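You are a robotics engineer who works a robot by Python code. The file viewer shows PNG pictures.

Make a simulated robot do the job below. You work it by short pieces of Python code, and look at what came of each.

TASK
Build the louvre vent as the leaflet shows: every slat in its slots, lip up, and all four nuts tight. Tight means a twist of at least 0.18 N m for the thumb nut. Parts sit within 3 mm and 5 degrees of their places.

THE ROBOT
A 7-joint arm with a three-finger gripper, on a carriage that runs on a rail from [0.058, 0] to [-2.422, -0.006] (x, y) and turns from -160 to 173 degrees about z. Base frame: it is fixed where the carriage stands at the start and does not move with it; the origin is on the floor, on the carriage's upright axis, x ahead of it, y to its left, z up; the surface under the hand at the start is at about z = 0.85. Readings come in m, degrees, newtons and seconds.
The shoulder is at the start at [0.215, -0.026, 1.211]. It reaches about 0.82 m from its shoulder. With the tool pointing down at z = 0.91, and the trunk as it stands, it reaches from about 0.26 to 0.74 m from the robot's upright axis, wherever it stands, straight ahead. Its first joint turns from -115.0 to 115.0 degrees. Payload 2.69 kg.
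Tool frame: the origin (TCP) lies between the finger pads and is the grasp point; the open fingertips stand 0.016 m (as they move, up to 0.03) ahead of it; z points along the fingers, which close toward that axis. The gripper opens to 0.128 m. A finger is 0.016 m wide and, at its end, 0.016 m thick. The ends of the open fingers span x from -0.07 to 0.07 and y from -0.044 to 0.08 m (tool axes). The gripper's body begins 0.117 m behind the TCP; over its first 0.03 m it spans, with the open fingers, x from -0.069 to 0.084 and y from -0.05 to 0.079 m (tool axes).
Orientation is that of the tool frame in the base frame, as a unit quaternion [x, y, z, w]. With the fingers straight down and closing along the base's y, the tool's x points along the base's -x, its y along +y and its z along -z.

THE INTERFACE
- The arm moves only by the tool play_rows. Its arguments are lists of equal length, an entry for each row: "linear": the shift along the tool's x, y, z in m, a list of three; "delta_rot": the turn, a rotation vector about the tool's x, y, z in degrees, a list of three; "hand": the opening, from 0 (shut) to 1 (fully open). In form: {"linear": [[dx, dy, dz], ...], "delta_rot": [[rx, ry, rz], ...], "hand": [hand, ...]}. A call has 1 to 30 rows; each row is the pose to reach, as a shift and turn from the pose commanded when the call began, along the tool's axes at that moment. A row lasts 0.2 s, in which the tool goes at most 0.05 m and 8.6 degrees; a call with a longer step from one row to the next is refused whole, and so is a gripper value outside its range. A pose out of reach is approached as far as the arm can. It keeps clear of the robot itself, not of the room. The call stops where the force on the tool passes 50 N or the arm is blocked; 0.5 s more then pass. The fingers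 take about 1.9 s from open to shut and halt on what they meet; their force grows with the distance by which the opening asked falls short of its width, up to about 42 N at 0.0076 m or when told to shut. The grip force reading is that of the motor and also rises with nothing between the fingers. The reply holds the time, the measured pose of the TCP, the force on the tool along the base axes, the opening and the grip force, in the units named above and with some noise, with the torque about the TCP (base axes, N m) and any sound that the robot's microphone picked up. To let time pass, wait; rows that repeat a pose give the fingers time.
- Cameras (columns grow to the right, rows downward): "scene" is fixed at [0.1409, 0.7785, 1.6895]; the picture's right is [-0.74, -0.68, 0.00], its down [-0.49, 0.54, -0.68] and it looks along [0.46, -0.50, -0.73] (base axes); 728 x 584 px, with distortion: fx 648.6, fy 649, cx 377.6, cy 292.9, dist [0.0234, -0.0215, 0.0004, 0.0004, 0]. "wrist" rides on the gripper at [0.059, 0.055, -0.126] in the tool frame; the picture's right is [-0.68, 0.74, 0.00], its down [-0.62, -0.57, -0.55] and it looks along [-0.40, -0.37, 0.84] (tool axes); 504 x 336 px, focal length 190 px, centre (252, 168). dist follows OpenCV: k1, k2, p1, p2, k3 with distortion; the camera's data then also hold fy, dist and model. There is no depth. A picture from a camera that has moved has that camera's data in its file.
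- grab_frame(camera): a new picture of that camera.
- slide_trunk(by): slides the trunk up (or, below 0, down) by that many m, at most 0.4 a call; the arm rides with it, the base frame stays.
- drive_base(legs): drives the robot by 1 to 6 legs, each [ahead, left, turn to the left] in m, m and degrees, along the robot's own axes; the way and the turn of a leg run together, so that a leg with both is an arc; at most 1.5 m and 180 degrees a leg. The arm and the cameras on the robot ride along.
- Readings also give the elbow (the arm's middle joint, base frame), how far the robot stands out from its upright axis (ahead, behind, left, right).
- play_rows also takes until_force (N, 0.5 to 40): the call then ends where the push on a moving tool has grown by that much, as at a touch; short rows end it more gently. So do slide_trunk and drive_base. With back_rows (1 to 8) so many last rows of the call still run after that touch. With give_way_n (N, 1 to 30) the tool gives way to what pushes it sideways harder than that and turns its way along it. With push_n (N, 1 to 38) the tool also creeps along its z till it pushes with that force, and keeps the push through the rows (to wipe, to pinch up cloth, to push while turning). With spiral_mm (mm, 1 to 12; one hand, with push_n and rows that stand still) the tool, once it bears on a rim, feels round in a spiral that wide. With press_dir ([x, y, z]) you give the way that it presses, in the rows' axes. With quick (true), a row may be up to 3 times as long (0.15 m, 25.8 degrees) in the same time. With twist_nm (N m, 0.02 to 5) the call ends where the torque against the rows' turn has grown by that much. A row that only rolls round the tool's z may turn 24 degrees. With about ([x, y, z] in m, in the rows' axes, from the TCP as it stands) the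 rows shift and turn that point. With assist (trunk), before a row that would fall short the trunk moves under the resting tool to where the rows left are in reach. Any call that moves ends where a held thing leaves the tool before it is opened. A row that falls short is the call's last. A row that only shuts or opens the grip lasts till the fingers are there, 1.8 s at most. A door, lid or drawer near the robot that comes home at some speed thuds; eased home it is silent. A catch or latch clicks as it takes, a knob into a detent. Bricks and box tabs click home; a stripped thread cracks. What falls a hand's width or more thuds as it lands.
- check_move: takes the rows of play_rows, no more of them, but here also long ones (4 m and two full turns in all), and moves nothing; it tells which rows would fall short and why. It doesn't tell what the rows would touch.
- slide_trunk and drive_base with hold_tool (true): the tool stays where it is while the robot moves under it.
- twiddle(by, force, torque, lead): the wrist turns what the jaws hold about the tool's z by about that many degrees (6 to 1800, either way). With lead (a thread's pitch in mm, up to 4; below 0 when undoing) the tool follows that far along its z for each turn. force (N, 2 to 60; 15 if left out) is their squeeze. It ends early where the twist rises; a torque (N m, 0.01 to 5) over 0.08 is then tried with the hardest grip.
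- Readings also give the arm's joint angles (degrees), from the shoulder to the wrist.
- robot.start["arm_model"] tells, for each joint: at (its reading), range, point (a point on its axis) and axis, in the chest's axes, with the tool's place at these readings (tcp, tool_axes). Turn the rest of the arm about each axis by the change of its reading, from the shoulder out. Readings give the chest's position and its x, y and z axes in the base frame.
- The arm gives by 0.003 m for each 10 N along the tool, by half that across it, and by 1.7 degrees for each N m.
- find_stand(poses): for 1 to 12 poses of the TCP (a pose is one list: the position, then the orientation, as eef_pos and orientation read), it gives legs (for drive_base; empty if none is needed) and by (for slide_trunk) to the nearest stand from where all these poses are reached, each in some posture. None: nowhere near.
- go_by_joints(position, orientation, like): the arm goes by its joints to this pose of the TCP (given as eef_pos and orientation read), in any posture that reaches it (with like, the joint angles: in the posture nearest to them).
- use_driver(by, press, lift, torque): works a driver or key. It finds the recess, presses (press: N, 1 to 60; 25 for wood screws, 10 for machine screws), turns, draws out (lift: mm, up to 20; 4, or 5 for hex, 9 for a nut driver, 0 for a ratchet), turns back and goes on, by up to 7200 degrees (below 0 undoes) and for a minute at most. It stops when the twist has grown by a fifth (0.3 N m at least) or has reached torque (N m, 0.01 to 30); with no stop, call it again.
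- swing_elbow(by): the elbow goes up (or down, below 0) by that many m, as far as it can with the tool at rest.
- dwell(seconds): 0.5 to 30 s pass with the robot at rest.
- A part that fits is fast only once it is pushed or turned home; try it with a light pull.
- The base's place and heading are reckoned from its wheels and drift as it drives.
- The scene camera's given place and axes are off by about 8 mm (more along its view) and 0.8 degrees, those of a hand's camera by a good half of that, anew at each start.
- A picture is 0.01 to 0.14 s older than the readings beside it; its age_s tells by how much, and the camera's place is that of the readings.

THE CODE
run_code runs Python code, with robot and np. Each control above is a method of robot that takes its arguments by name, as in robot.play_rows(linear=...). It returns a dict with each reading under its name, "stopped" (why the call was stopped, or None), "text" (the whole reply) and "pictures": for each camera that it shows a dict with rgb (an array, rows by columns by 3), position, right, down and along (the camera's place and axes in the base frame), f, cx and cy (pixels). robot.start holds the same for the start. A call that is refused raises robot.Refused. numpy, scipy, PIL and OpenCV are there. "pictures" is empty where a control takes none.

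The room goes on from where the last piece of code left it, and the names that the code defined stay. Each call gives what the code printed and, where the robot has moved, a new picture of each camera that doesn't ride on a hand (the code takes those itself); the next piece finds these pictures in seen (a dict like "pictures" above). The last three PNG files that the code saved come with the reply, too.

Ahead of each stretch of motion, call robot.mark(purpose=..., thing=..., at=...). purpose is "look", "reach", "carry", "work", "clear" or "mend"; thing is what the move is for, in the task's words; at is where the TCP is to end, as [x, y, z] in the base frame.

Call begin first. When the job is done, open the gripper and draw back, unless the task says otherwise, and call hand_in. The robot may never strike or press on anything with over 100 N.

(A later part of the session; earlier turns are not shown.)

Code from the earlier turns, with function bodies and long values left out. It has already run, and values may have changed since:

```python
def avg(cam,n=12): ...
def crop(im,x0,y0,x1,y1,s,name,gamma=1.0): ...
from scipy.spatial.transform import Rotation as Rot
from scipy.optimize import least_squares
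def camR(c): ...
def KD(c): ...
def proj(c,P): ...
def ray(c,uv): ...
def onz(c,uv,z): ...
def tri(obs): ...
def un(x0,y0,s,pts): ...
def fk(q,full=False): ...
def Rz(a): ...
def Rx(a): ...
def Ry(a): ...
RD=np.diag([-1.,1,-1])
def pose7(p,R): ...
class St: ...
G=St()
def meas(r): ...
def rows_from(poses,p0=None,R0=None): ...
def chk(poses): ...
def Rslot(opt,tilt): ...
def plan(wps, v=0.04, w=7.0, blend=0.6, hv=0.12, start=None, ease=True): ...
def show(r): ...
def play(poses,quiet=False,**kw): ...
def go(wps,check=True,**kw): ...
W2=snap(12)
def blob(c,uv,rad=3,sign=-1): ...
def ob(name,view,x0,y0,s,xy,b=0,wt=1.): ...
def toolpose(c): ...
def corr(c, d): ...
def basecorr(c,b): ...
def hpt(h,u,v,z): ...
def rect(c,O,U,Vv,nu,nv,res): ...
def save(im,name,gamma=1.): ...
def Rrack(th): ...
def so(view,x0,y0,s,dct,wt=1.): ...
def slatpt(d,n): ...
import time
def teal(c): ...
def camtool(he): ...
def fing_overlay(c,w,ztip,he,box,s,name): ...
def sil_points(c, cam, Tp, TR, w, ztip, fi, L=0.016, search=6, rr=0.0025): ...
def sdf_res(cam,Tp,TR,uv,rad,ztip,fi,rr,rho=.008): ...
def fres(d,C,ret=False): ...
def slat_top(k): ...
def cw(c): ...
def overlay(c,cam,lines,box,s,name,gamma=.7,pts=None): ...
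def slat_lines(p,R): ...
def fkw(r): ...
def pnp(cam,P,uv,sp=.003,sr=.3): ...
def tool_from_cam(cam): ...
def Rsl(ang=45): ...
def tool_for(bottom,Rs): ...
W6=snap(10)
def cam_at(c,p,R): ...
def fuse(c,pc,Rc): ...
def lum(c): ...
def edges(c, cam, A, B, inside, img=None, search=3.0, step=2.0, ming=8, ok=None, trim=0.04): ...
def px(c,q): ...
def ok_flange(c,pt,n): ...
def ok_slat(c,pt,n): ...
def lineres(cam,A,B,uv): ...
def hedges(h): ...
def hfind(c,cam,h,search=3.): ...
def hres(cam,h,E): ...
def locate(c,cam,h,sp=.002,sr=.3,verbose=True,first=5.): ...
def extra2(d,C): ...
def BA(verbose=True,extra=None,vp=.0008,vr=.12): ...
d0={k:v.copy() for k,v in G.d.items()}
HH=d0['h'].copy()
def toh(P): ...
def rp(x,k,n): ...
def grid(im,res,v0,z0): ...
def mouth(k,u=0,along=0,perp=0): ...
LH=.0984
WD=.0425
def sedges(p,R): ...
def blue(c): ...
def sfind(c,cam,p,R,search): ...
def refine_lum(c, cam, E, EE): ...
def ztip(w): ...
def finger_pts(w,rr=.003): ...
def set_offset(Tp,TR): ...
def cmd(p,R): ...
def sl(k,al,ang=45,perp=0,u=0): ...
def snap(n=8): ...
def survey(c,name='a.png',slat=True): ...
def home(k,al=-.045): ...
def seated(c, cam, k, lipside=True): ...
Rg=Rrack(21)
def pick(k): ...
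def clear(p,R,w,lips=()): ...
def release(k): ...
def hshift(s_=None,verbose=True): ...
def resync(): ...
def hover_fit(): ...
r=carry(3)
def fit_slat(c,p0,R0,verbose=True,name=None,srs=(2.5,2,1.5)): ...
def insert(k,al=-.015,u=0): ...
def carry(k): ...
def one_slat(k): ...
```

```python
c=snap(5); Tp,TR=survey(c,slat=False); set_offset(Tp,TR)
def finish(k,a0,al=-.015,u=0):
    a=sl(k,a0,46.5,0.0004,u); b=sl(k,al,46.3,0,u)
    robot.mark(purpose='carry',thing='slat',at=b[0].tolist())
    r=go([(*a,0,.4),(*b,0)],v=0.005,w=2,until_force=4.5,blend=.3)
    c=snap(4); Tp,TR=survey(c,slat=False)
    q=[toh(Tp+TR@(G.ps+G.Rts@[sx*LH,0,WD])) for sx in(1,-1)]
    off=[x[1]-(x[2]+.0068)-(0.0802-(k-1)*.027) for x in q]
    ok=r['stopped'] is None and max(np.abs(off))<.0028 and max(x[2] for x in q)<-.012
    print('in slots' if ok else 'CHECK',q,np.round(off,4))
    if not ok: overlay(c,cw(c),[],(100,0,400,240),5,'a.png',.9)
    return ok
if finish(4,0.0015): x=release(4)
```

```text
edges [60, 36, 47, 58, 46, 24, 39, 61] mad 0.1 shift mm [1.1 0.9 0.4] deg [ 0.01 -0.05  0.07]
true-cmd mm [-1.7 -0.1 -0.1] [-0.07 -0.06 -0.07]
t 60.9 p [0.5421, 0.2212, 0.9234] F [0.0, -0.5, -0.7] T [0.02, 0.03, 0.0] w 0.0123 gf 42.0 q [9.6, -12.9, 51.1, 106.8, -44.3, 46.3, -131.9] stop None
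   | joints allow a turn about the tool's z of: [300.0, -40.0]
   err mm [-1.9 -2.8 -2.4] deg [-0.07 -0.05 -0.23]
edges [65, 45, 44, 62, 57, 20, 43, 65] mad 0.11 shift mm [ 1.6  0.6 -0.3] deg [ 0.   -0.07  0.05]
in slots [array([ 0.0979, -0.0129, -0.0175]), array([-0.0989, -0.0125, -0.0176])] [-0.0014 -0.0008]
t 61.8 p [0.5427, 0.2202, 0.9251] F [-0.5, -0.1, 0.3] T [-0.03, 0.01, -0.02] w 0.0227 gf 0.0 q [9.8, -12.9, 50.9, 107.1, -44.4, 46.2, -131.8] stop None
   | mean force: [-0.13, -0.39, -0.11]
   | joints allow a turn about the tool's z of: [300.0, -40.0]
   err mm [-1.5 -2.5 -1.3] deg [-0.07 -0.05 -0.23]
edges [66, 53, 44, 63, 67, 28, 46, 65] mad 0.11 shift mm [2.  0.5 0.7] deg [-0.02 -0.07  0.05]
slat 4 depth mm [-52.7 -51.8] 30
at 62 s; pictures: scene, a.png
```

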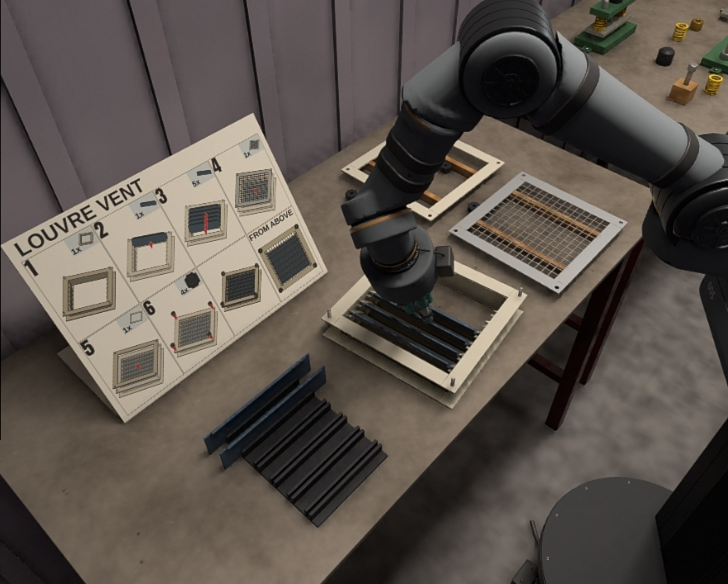

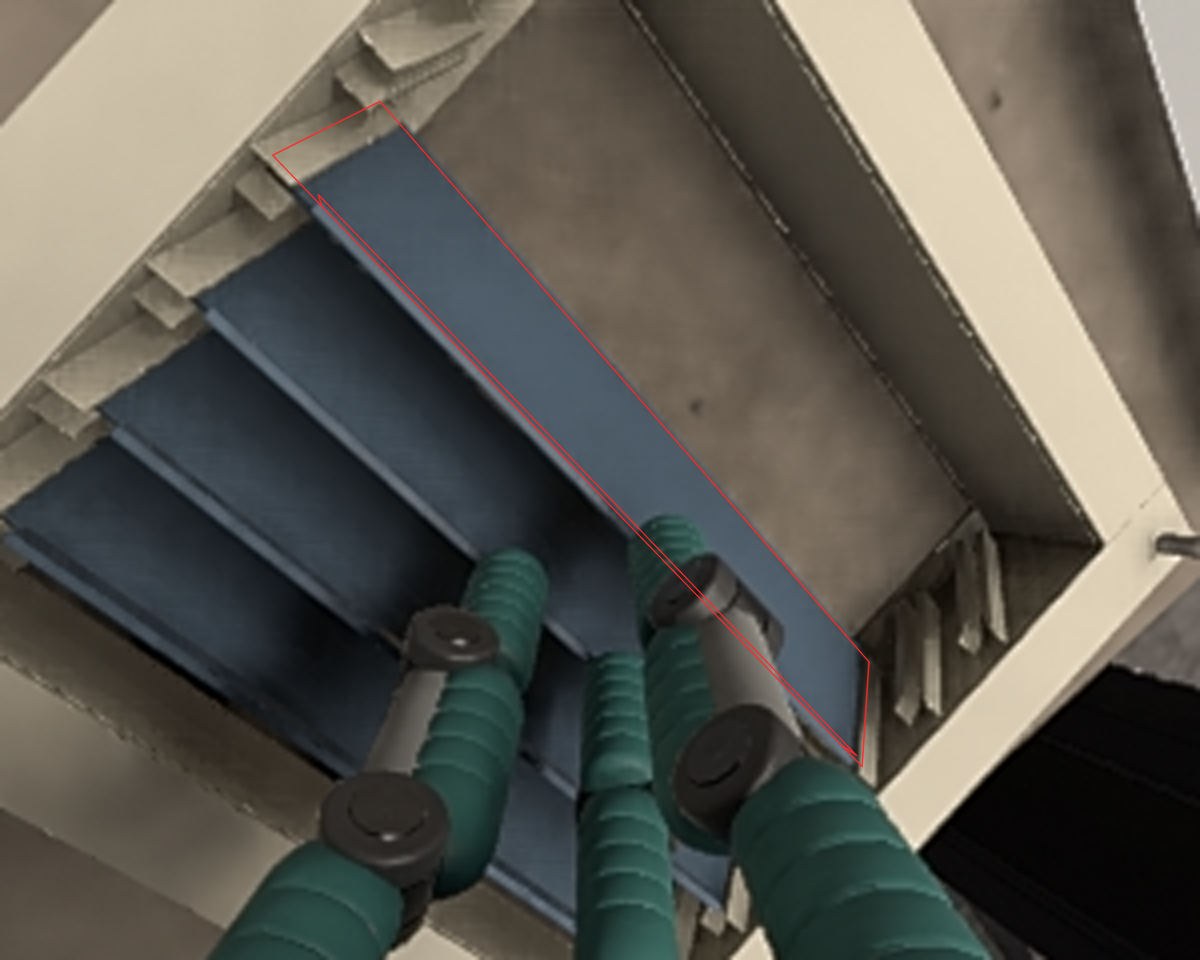

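```python
resync()
def insert(k,al=-.015,u=0):
    a=sl(k,.0115,46.5,0.0009,u); m=sl(k,-.001,46.5,0.0008,u); b=sl(k,al,46.3,-.0001,u)
    robot.mark(purpose='carry',thing='slat',at=b[0].tolist())
    r=go([(*a,0,.35),(*m,0),(*b,0)],v=0.005,w=2,until_force=4.5,blend=.3)
    c=snap(4); Tp,TR=survey(c,slat=False)
    q=[toh(Tp+TR@(G.ps+G.Rts@[sx*LH,0,WD])) for sx in(1,-1)]
    off=[x[1]-(x[2]+.0068)-(0.0802-(k-1)*.027) for x in q]
    ok=r['stopped'] is None and max(np.abs(off))<.0028 and max(x[2] for x in q)<-.012
    print('in slots' if ok else 'CHECK',q,np.round(off,4))
    if not ok: overlay(c,cw(c),[],(100,0,400,240),5,'a.png',.9)
    return ok
x=one_slat(5)
```

```text
edges [66, 53, 44, 63, 67, 27, 46, 65] mad 0.11 shift mm [2.  0.5 0.7] deg [-0.02 -0.07  0.05]
resync mm [-2.5 -2.1 -0.4] [ 0.01 -0.1  -0.19]
22 rows
t 67.4 p [0.5775, 0.4928, 0.9177] F [-1.0, -0.9, 1.2] T [-0.03, 0.14, 0.03] w 0.0118 gf 41.1 q [-11.8, -4.4, 60.2, 82.6, -44.4, 33.5, -16.2] stop None
   | mean force: [-0.78, -0.18, -0.04]
   | joints allow a turn about the tool's z of: [230.0, -150.0]
   err mm [0.5 1.2 0.2] deg [-0.24  0.05 -0.04]
t 72.5 p [0.5459, 0.2179, 0.9483] F [-1.9, -0.2, -1.5] T [0.01, -0.02, 0.0] w 0.0118 gf 41.5 q [11.3, -14.4, 47.4, 107.1, -43.0, 49.8, -135.7] stop None
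   | joints allow a turn about the tool's z of: [310.0, -30.0]
   err mm [2.4 0.3 1. ] deg [-0.12  0.08 -0.43]
edges [80, 32, 42, 65, 55, 19, 30, 69] mad 0.1 shift mm [-0.5 -0.  -1.7] deg [-0.11 -0.02  0.07]
slat edges [30, 34, 22, 30] mad 0.31 p mm [ 1.1  1.7 19.3] rot [-21.98   0.04   0.2 ]
corner [ 0.1016 -0.0191  0.0061] line v at mouth level -0.032
corner [-0.0952 -0.0172  0.006 ] line v at mouth level -0.03
slant 44.3
true-cmd mm [1.6 1.3 2. ] [ 0.    0.12 -0.39]
t 74.9 p [0.5459, 0.194, 0.9251] F [-0.5, -0.5, 0.1] T [0.05, -0.02, 0.01] w 0.0118 gf 41.4 q [14.4, -14.8, 48.7, 112.5, -45.3, 40.3, -129.9] stop None
   | joints allow a turn about the tool's z of: [300.0, -40.0]
   err mm [ 3.5 -1.5  0. ] deg [ 0.03 -0.26 -0.23]
edges [67, 54, 37, 72, 73, 25, 32, 77] mad 0.13 shift mm [ 0.3  0.6 -0.7] deg [0.1  0.02 0.29]
in slots [array([ 0.0976, -0.0403, -0.018 ]), array([-0.0992, -0.0401, -0.0191])] [-0.0013 -0.    ]
t 76.1 p [0.544, 0.194, 0.9252] F [0.1, 0.0, -0.1] T [-0.02, -0.03, -0.01] w 0.0228 gf 0.0 q [14.4, -14.9, 48.3, 113.0, -45.5, 40.1, -129.9] stop None
   | mean force: [0.0, 0.21, -0.26]
   | joints allow a turn about the tool's z of: [300.0, -40.0]
   err mm [ 1.4 -0.1 -0.4] deg [ 0.02 -0.06  0.2 ]
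edges [65, 53, 35, 73, 80, 30, 36, 78] mad 0.12 shift mm [ 0.7  0.8 -0.5] deg [0.14 0.01 0.02]
slat 5 depth mm [-52.1 -51.6] 29
at 76 s; pictures: scene, a.png
```

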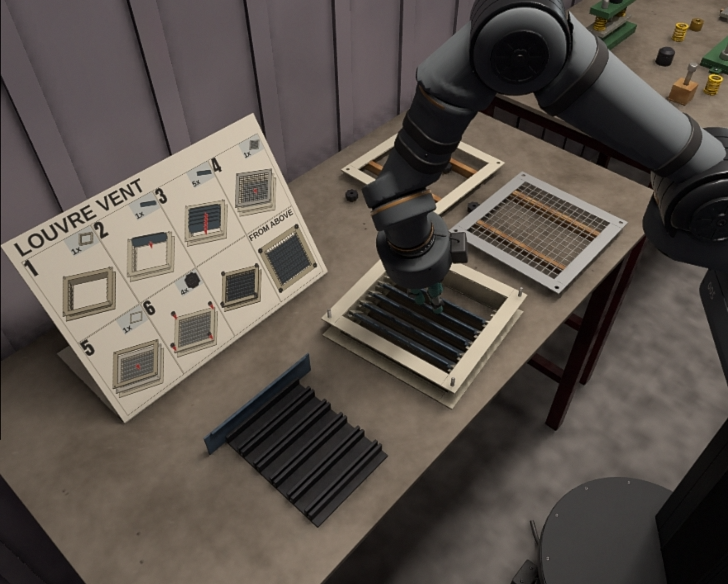

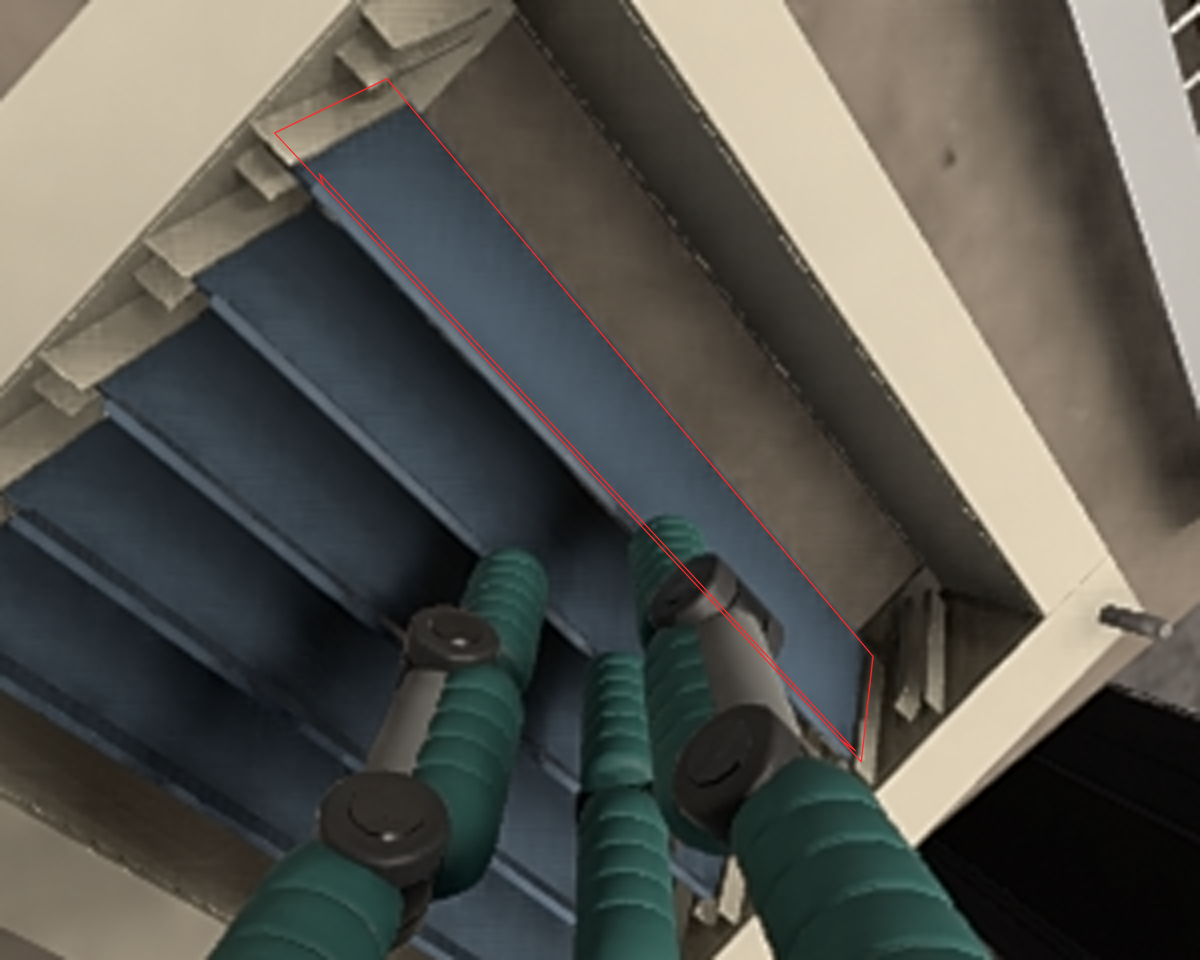

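```python
resync()
x=one_slat(6)
W9=snap(8)
crop(W9['f32'],0,0,504,336,3,'b.png')
```

```text
edges [65, 51, 36, 73, 80, 30, 36, 78] mad 0.12 shift mm [ 0.7  0.8 -0.5] deg [0.14 0.01 0.02]
resync mm [-0.  -0.1  1. ] [-0.06 -0.16  0.1 ]
22 rows
t 81.6 p [0.6129, 0.4922, 0.9155] F [-2.9, -0.7, 0.2] T [0.0, 0.22, 0.04] w 0.0125 gf 34.7 q [-9.0, -4.7, 64.3, 72.6, -39.2, 38.6, -27.1] stop None
   | mean force: [-0.98, -0.03, -0.24]
   | joints allow a turn about the tool's z of: [230.0, -140.0]
   err mm [ 1.9  0.6 -2. ] deg [-0.29  0.64 -0.22]
t 86.6 p [0.5492, 0.1907, 0.9468] F [0.9, 1.3, -0.4] T [0.0, 0.02, 0.02] w 0.0125 gf 41.8 q [14.6, -15.3, 46.2, 110.8, -44.8, 46.6, -134.0] stop None
   | joints allow a turn about the tool's z of: [310.0, -30.0]
   err mm [ 2.4 -0.1 -0.5] deg [ 0.11  0.   -0.3 ]
edges [95, 35, 34, 75, 69, 18, 19, 80] mad 0.12 shift mm [-0.2  0.6 -0.3] deg [-0.03  0.07  0.15]
slat edges [25, 33, 20, 25] mad 0.14 p mm [ 0.7  1.8 18.2] rot [-18.86  -0.04   0.09]
corner [ 0.1001 -0.0442  0.004 ] line v at mouth level -0.055
corner [-0.0967 -0.0427  0.0042] line v at mouth level -0.0536
slant 47.4
true-cmd mm [0.4 0.9 0.5] [-0.03  0.04 -0.34]
t 88.9 p [0.5493, 0.1692, 0.9252] F [0.7, -0.2, -1.5] T [-0.01, -0.02, -0.02] w 0.0125 gf 42.2 q [16.5, -16.0, 49.4, 113.3, -49.8, 41.7, -127.1] stop None
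   | joints allow a turn about the tool's z of: [300.0, -40.0]
   err mm [ 2.2 -0.4  0.2] deg [ 0.4  -0.12 -0.2 ]
edges [64, 57, 30, 84, 93, 40, 27, 92] mad 0.09 shift mm [ 0.3  0.8 -0. ] deg [0.09 0.08 0.12]
in slots [array([ 0.0979, -0.066 , -0.0174]), array([-0.0989, -0.0663, -0.0179])] [-0.0006 -0.0004]
t 90.3 p [0.5481, 0.1685, 0.9246] F [0.6, -0.7, -0.2] T [-0.02, -0.01, 0.02] w 0.0228 gf 0.1 q [16.4, -15.9, 49.6, 113.0, -49.6, 42.1, -127.7] stop None
   | mean force: [0.12, 0.11, 0.02]
   | joints allow a turn about the tool's z of: [300.0, -40.0]
   err mm [ 0.8  0.2 -1. ] deg [-0.07  0.19 -0.28]
edges [63, 42, 31, 84, 107, 35, 34, 91] mad 0.09 shift mm [-0.2  1.  -0.1] deg [0.06 0.09 0.15]
no edge 1
at 90 s; pictures: scene, a.png, b.png
```

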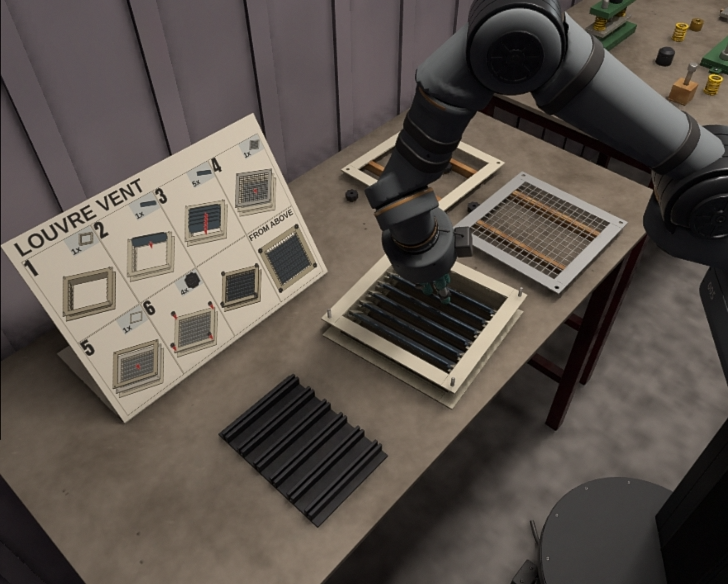

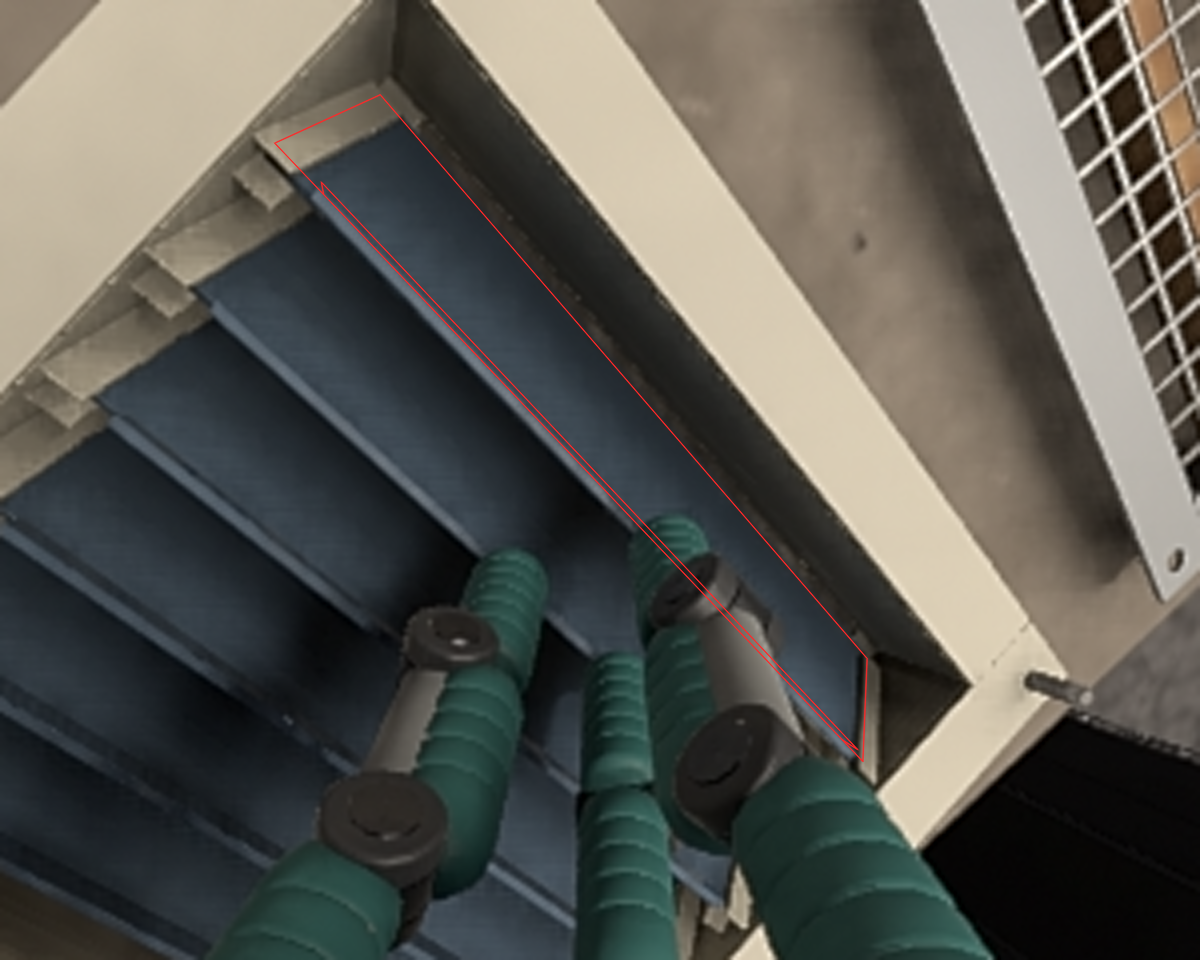

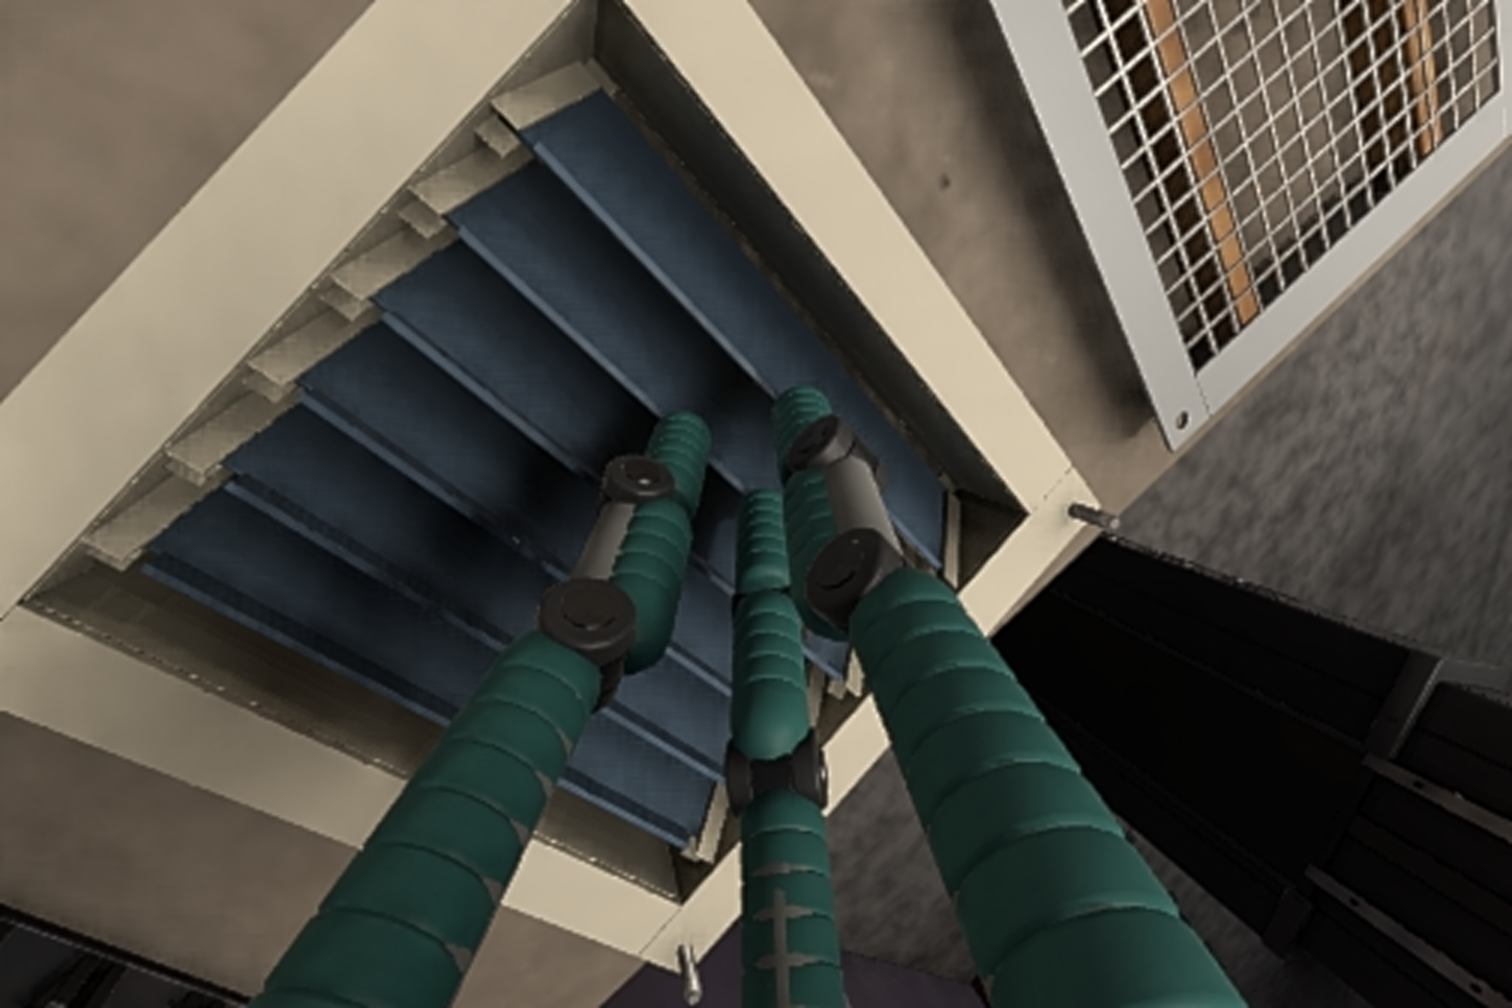

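```python
C=G.C; c9,_=locate(W9,cw(W9),HH)
ZT=d0['zt'][0]
print('table',onz(C['S'],[[440,94],[674,198],[326,583]],ZT))
print('leaflet',onz(C['S'],[[327,271],[125,422]],ZT))
print('rack',onz(C['S'],[[219,435],[293,375],[387,455],[317,526]],ZT+.004))
print('nuts',onz(C['S'],un(310,100,4,[[167,373],[379,441],[542,262],[654,420]]),ZT+.011))
# top views on the mesh's plane
ims=[]
for c_ in (C['S'],C['W0'],C['W1']):
    ims.append(rect(c_,[0.70,0.04,.8745],[0,-1,0],[-1,0,0],640,680,0.0005))
save(np.hstack(ims),'a.png',.8)
crop(W9['f32'],330,70,480,190,9,'b.png',.9)
crop(W2['f32'],0,60,70,170,10,'c.png',.9)
```

```text
edges [63, 40, 28, 84, 106, 34, 34, 91] mad 0.09 shift mm [-0.2  1.  -0.1] deg [0.06 0.08 0.14]
table [[ 0.9777 -0.393   0.8517]
 [ 0.3814 -0.3978  0.8517]
 [ 0.3709  0.602   0.8517]]
leaflet [[0.7533 0.2189 0.8517]
 [0.7522 0.6391 0.8517]]
rack [[0.6302 0.5614 0.8557]
 [0.6285 0.4178 0.8557]
 [0.4289 0.4225 0.8557]
 [0.4291 0.5603 0.8557]]
nuts [[ 0.865   0.0374  0.8627]
 [ 0.752   0.0058  0.8627]
 [ 0.7827 -0.1625  0.8627]
 [ 0.6619 -0.0976  0.8627]]
at 90 s; pictures: a.png, b.png, c.png
```

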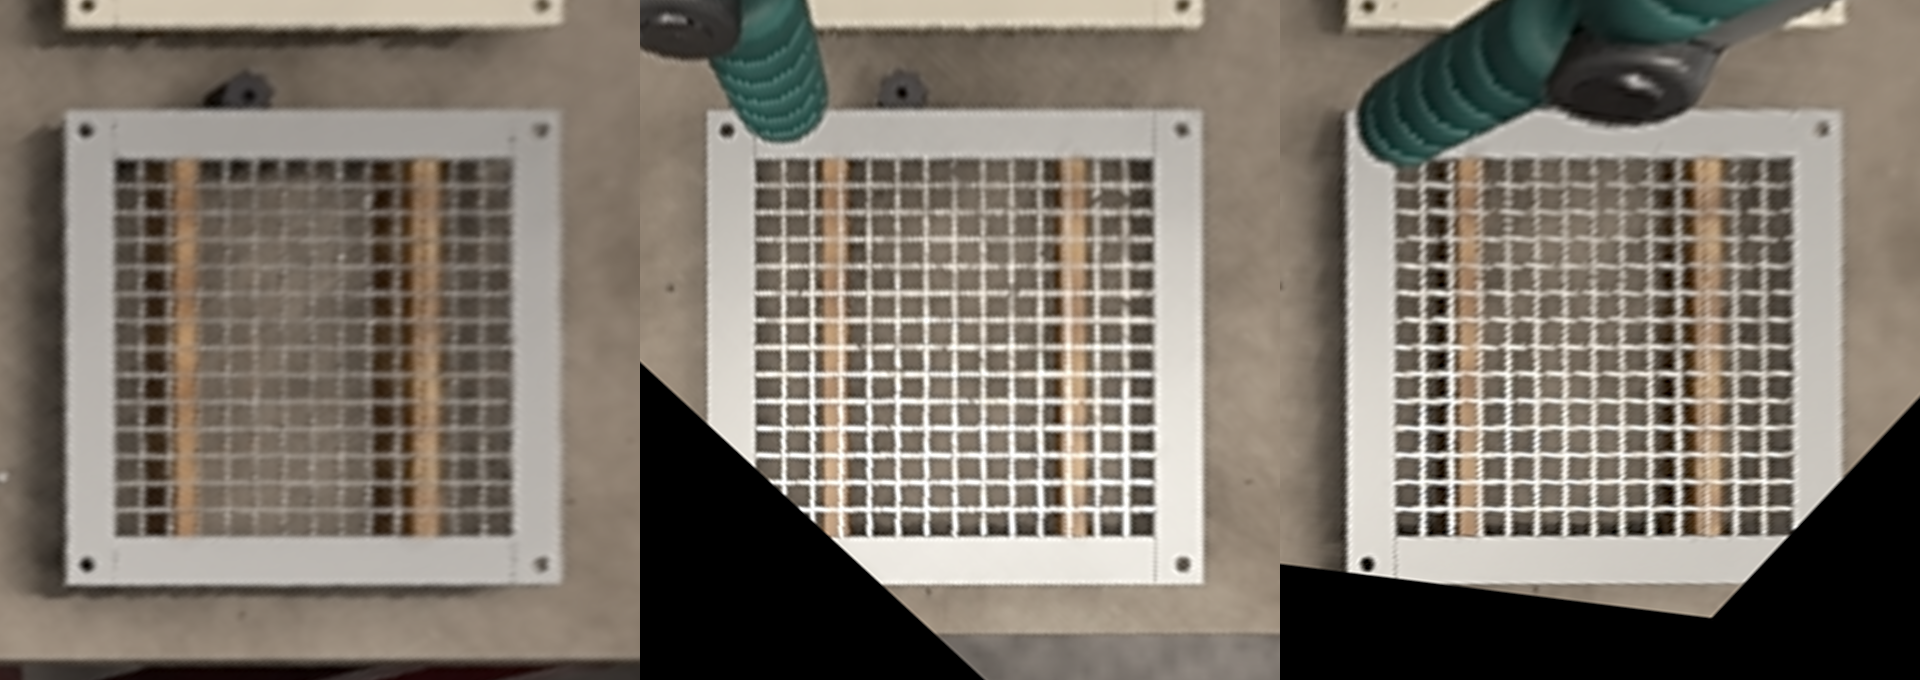

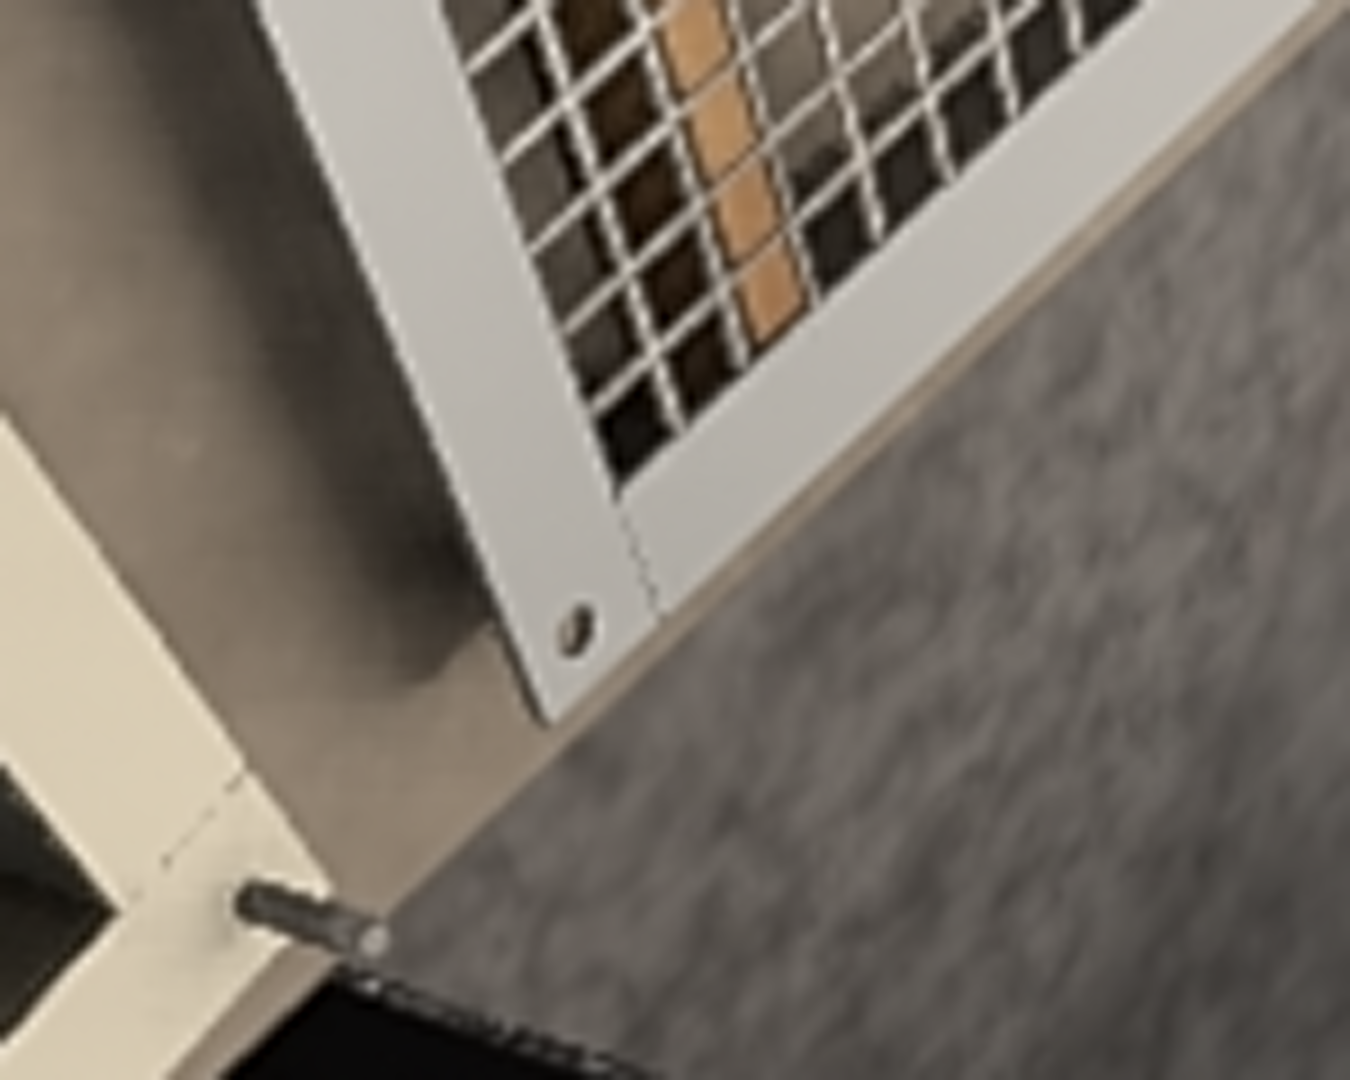

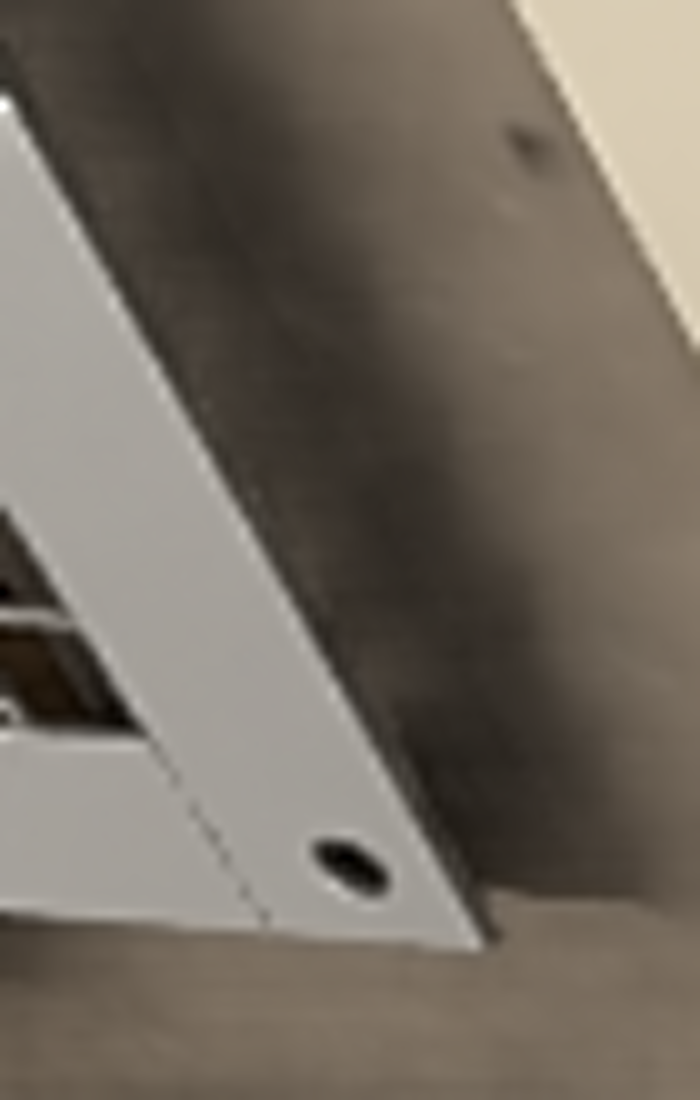

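```python
# stud ++ : tip and foot in three views
tip=[(C['W6'],un(120,0,10,[(228,298)])[0]),(C['W2'],un(115,135,7,[(1432,437)])[0]),(C['W3'],un(0,0,9,[(585,1010)])[0]),(C['S'],un(310,225,6,[(114,510)])[0])]
foot=[(C['W6'],un(120,0,10,[(286,402)])[0]),(C['W2'],un(115,135,7,[(1402,366)])[0]),(C['W3'],un(0,0,9,[(680,958)])[0]),(C['S'],un(310,225,6,[(116,550)])[0])]
for o in (tip,foot): P,e=tri(o); print(toh(P),e)
def circ(c_,r_,n=24,R=np.eye(3)):
    a=np.linspace(0,2*np.pi,n+1); return np.array(c_)+np.c_[r_*np.cos(a),r_*np.sin(a),0*a]@R.T
SU,SV=.1137,.1087
L=[circ(hpt(HH,SU,SV,HH[3]+z),.0025) for z in(0,.018)]
overlay(W6,C['W6'],L,(125,15,165,55),22,'a.png',1.2)
overlay(W2,C['W2'],[circ(hpt(d0['m'],SV,SU,d0['m'][3]),.0035)],(20,130,60,165),22,'b.png',1.2)
def Rside(az,pitch,roll=0):
    z=np.array([np.cos(np.radians(az))*np.cos(np.radians(pitch)),np.sin(np.radians(az))*np.cos(np.radians(pitch)),-np.sin(np.radians(pitch))])
    x=np.cross([0,0,1],z); x/=np.linalg.norm(x); return np.c_[x,np.cross(z,x),z]@Rz(roll)
print(Rside(40,10))
for az in (0,20,30,40,50):
    R=Rside(az,10); p=np.array([.408,-.13,.875])-.008*R[:,2]
    R2=Rside(az-83,4); p2=hpt(HH,-.012,.1187,.914)-.008*R2[:,2]
    print(az,robot.find_stand(poses=[pose7(p,R),pose7(p-.06*R[:,2],R)])['text'].replace('\n',' '),'|',robot.find_stand(poses=[pose7(p2,R2)])['text'].replace('\n',' '),'|',robot.find_stand(poses=[pose7(p,R),pose7(p-.06*R[:,2],R),pose7(p2,R2)])['text'].replace('\n',' '))
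```

```text
[0.114  0.1085 0.0168] [array([-0. ,  0.7]), array([-0.6, -0.3]), array([-0.2,  0.4]), array([-0. ,  0.1])]
[0.1135 0.1089 0.0004] [array([-0.6, -0.8]), array([ 0. , -0.1]), array([-0.3,  0.1]), array([0.2, 0.4])]
[[-0.6428  0.133   0.7544]
 [ 0.766   0.1116  0.633 ]
 [ 0.      0.9848 -0.1736]]
0 legs: [[-0.0632, 0.0454, 0.0]] by: 0.0 | legs: None by: None | legs: None by: None
20 legs: [] by: -0.1 | legs: [[0.0, 0.0, 30.0]] by: -0.3 | legs: [[0.0, 0.0, 15.0]] by: -0.2
30 legs: [] by: -0.2 | legs: [[0.0, 0.0, 15.0]] by: -0.2 | legs: [] by: -0.2
40 legs: [[-0.0136, 0.01, 0.0], [0.0, 0.0, -15.0]] by: -0.1 | legs: [] by: -0.2 | legs: [[-0.0136, 0.01, 0.0]] by: -0.2
50 legs: [[-0.0136, 0.01, 0.0], [0.0, 0.0, -15.0]] by: -0.2 | legs: [] by: -0.1 | legs: [[0.0, 0.0, -15.0]] by: -0.3
at 90 s; pictures: scene, a.png, b.png
```

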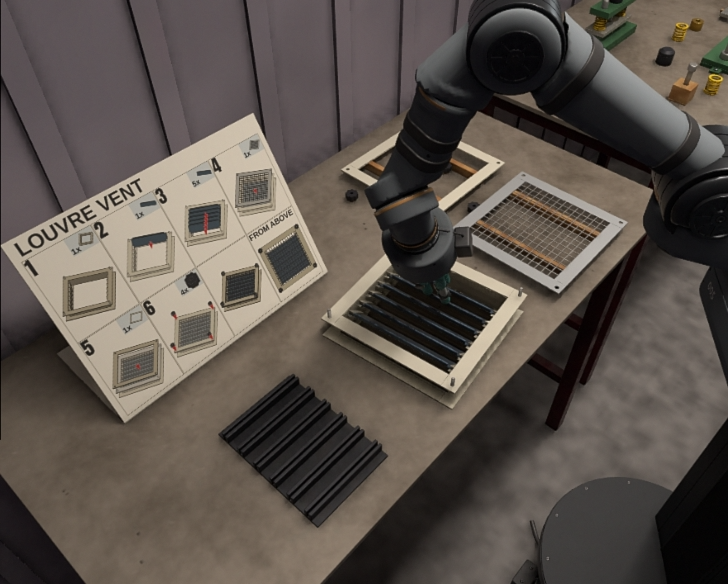

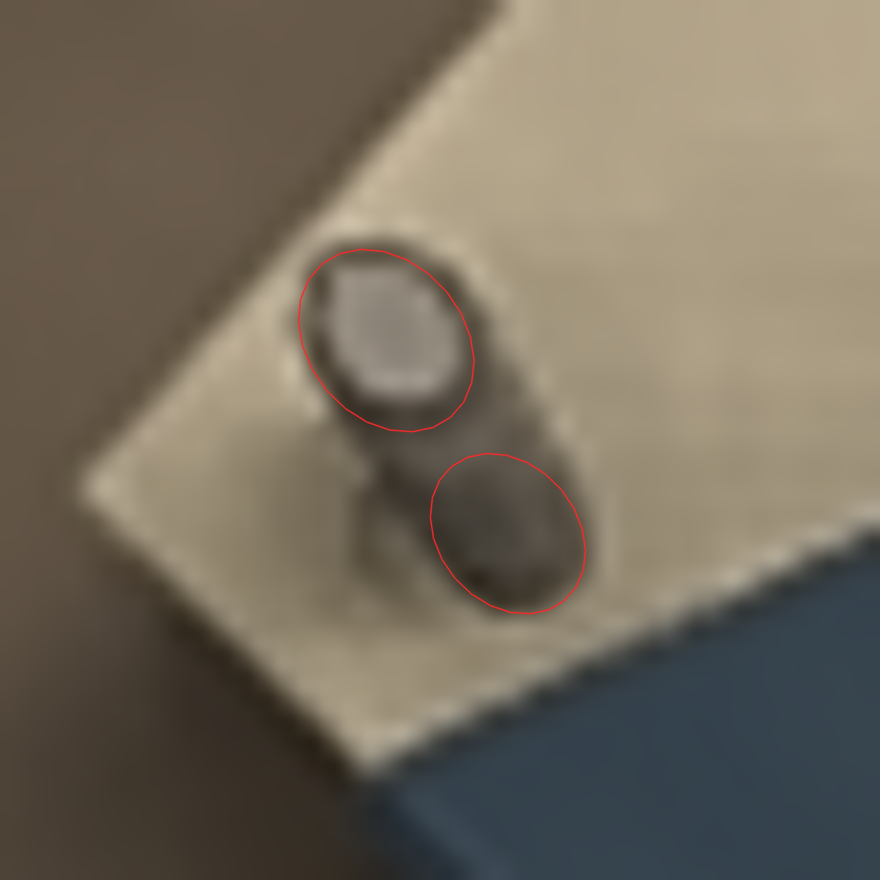

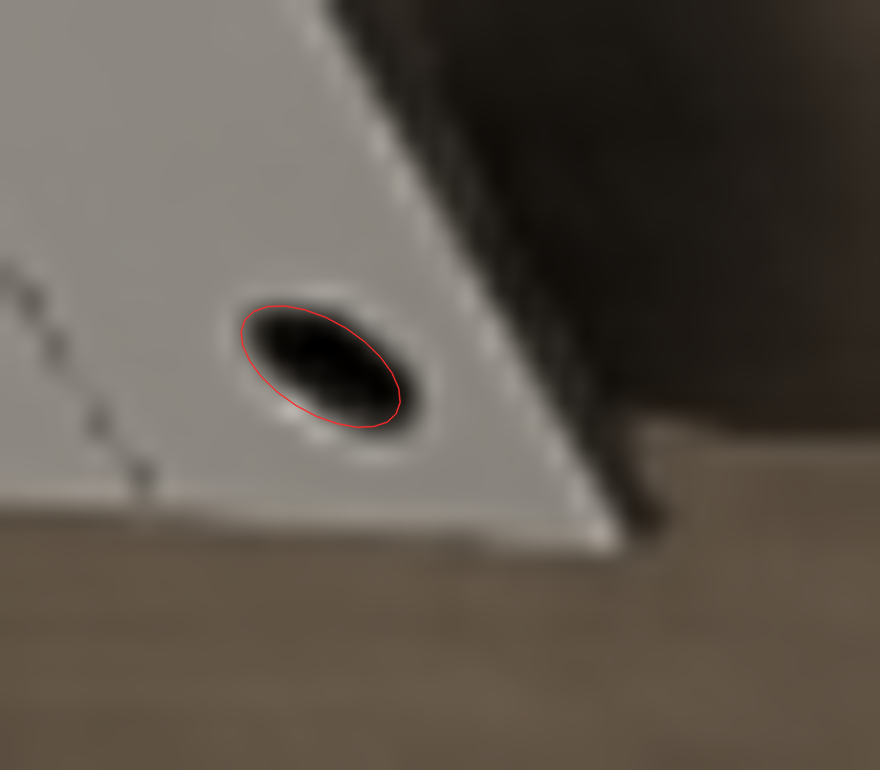

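```python
MC=np.array([0.5266,-0.1176,0.8745])
def mesh_path(az,dz,bulge=.12,goff=-.012):
    R=Rside(az,10); p=np.array([.408,MC[1]+goff,.875])-.008*R[:,2]
    rel=p-MC; out=[]
    up=np.array([0,0,dz])
    Rn=G.R; pn=G.p
    out.append((pn-0.04*Rn[:,2]+[0,0,.03],Rn,.2))
    Rmid1=Rz(110)@RD; Rmid2=Rz(20)@Ry(0)@RD; Rmid3=Rside(az,55)
    pre=p-.07*R[:,2]+[0,0,.01]
    for f,Rm in((.25,Rmid1),(.5,Rmid2),(.78,Rmid3)):
        out.append((pn+(pre-pn)*f+[0,0,.09*np.sin(np.pi*f)]+up*f,Rm,.2))
    out.append((pre+up,R,.2)); out.append((p+up,R,.2))
    for f in np.linspace(0,1,9):
        c_=MC+(np.array([HH[0],HH[1],.96])-MC)*f; c_[2]=.96; c_[0]+=bulge*np.sin(np.pi*f)
        a=-83*f; out.append((c_+Rz(a)@rel+up,Rside(az+a,5),0))
    out.append((np.array([HH[0],HH[1],.914])+Rz(-83)@rel+up,Rside(az-83,4),0))
    return out
for az in (30,38):
  for dz in (0,.1,.2):
    for b in (.06,.13):
        print(az,dz,b,chk(mesh_path(az,dz,b))[:260])
```

```text
30 0 0.06 would fall short: row 4, 5, 6, 7, 8, 9, 10, 11, 12 (row 4: joint 2, 5 at its end (1 is at the shoulder); short by 0.047 m and 108.0 degrees; another posture of the arm reaches the last pose; with assist the robot looks for a place from which the rows are in re
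30 0 0.13 would fall short: row 4, 5, 6, 7, 8, 9, 10, 11, 12 (row 4: joint 2, 5 at its end (1 is at the shoulder); short by 0.047 m and 108.0 degrees; another posture of the arm reaches the last pose; with assist the robot looks for a place from which the rows are in re
30 0.1 0.06 would fall short: row 4, 5, 6, 7, 8, 9, 10, 11, 12 (row 4: joint 2, 5 at its end (1 is at the shoulder); short by 0.042 m and 101.0 degrees; another posture of the arm reaches the last pose; with assist the robot looks for a place from which the rows are in re
30 0.1 0.13 would fall short: row 4, 5, 6, 7, 8, 9, 10, 11, 12 (row 4: joint 2, 5 at its end (1 is at the shoulder); short by 0.042 m and 101.0 degrees; another posture of the arm reaches the last pose; with assist the robot looks for a place from which the rows are in re
30 0.2 0.06 would fall short: row 4, 5, 6, 7, 8, 9, 10, 11, 12, 13, 14, 15, 16 (row 4: joint 2, 7 at its end (1 is at the shoulder); short by 0.028 m and 70.0 degrees; another posture of the arm reaches the last pose; with assist the robot looks for a place from which the
30 0.2 0.13 would fall short: row 4, 5, 6, 7, 8, 9, 10, 11, 12, 13, 14, 15, 16 (row 4: joint 2, 7 at its end (1 is at the shoulder); short by 0.028 m and 70.0 degrees; another posture of the arm reaches the last pose; with assist the robot looks for a place from which the
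38 0 0.06 would fall short: row 4, 5, 6, 7, 8, 9, 10, 11, 12, 13 (row 4: joint 2, 5 at its end (1 is at the shoulder); short by 0.05 m and 118.0 degrees; another posture of the arm reaches the last pose; with assist the robot looks for a place from which the rows are in
38 0 0.13 would fall short: row 4, 5, 6, 7, 8, 9, 10, 11, 12, 13 (row 4: joint 2, 5 at its end (1 is at the shoulder); short by 0.05 m and 118.0 degrees; another posture of the arm reaches the last pose; with assist the robot looks for a place from which the rows are in
38 0.1 0.06 would fall short: row 4, 5, 6, 7, 8, 9, 10, 11, 12, 13 (row 4: joint 2, 5 at its end (1 is at the shoulder); short by 0.045 m and 111.0 degrees; another posture of the arm reaches the last pose; with assist the robot looks for a place from which the rows are i
38 0.1 0.13 would fall short: row 4, 5, 6, 7, 8, 9, 10, 11, 12 (row 4: joint 2, 5 at its end (1 is at the shoulder); short by 0.045 m and 111.0 degrees; another posture of the arm reaches the last pose; with assist the robot looks for a place from which the rows are in re
38 0.2 0.06 would fall short: row 4, 5, 6, 7, 8, 9, 10, 11, 12, 13, 14, 15, 16 (row 4: joint 2, 7 at its end (1 is at the shoulder); short by 0.03 m and 75.0 degrees; another posture of the arm reaches the last pose; with assist the robot looks for a place from which the 
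38 0.2 0.13 would fall short: row 4, 5, 6, 7, 8, 9, 10, 11, 12, 13, 14, 15, 16 (row 4: joint 2, 7 at its end (1 is at the shoulder); short by 0.03 m and 75.0 degrees; another posture of the arm reaches the last pose; with assist the robot looks for a place from which the
at 90 s; pictures: scene
```

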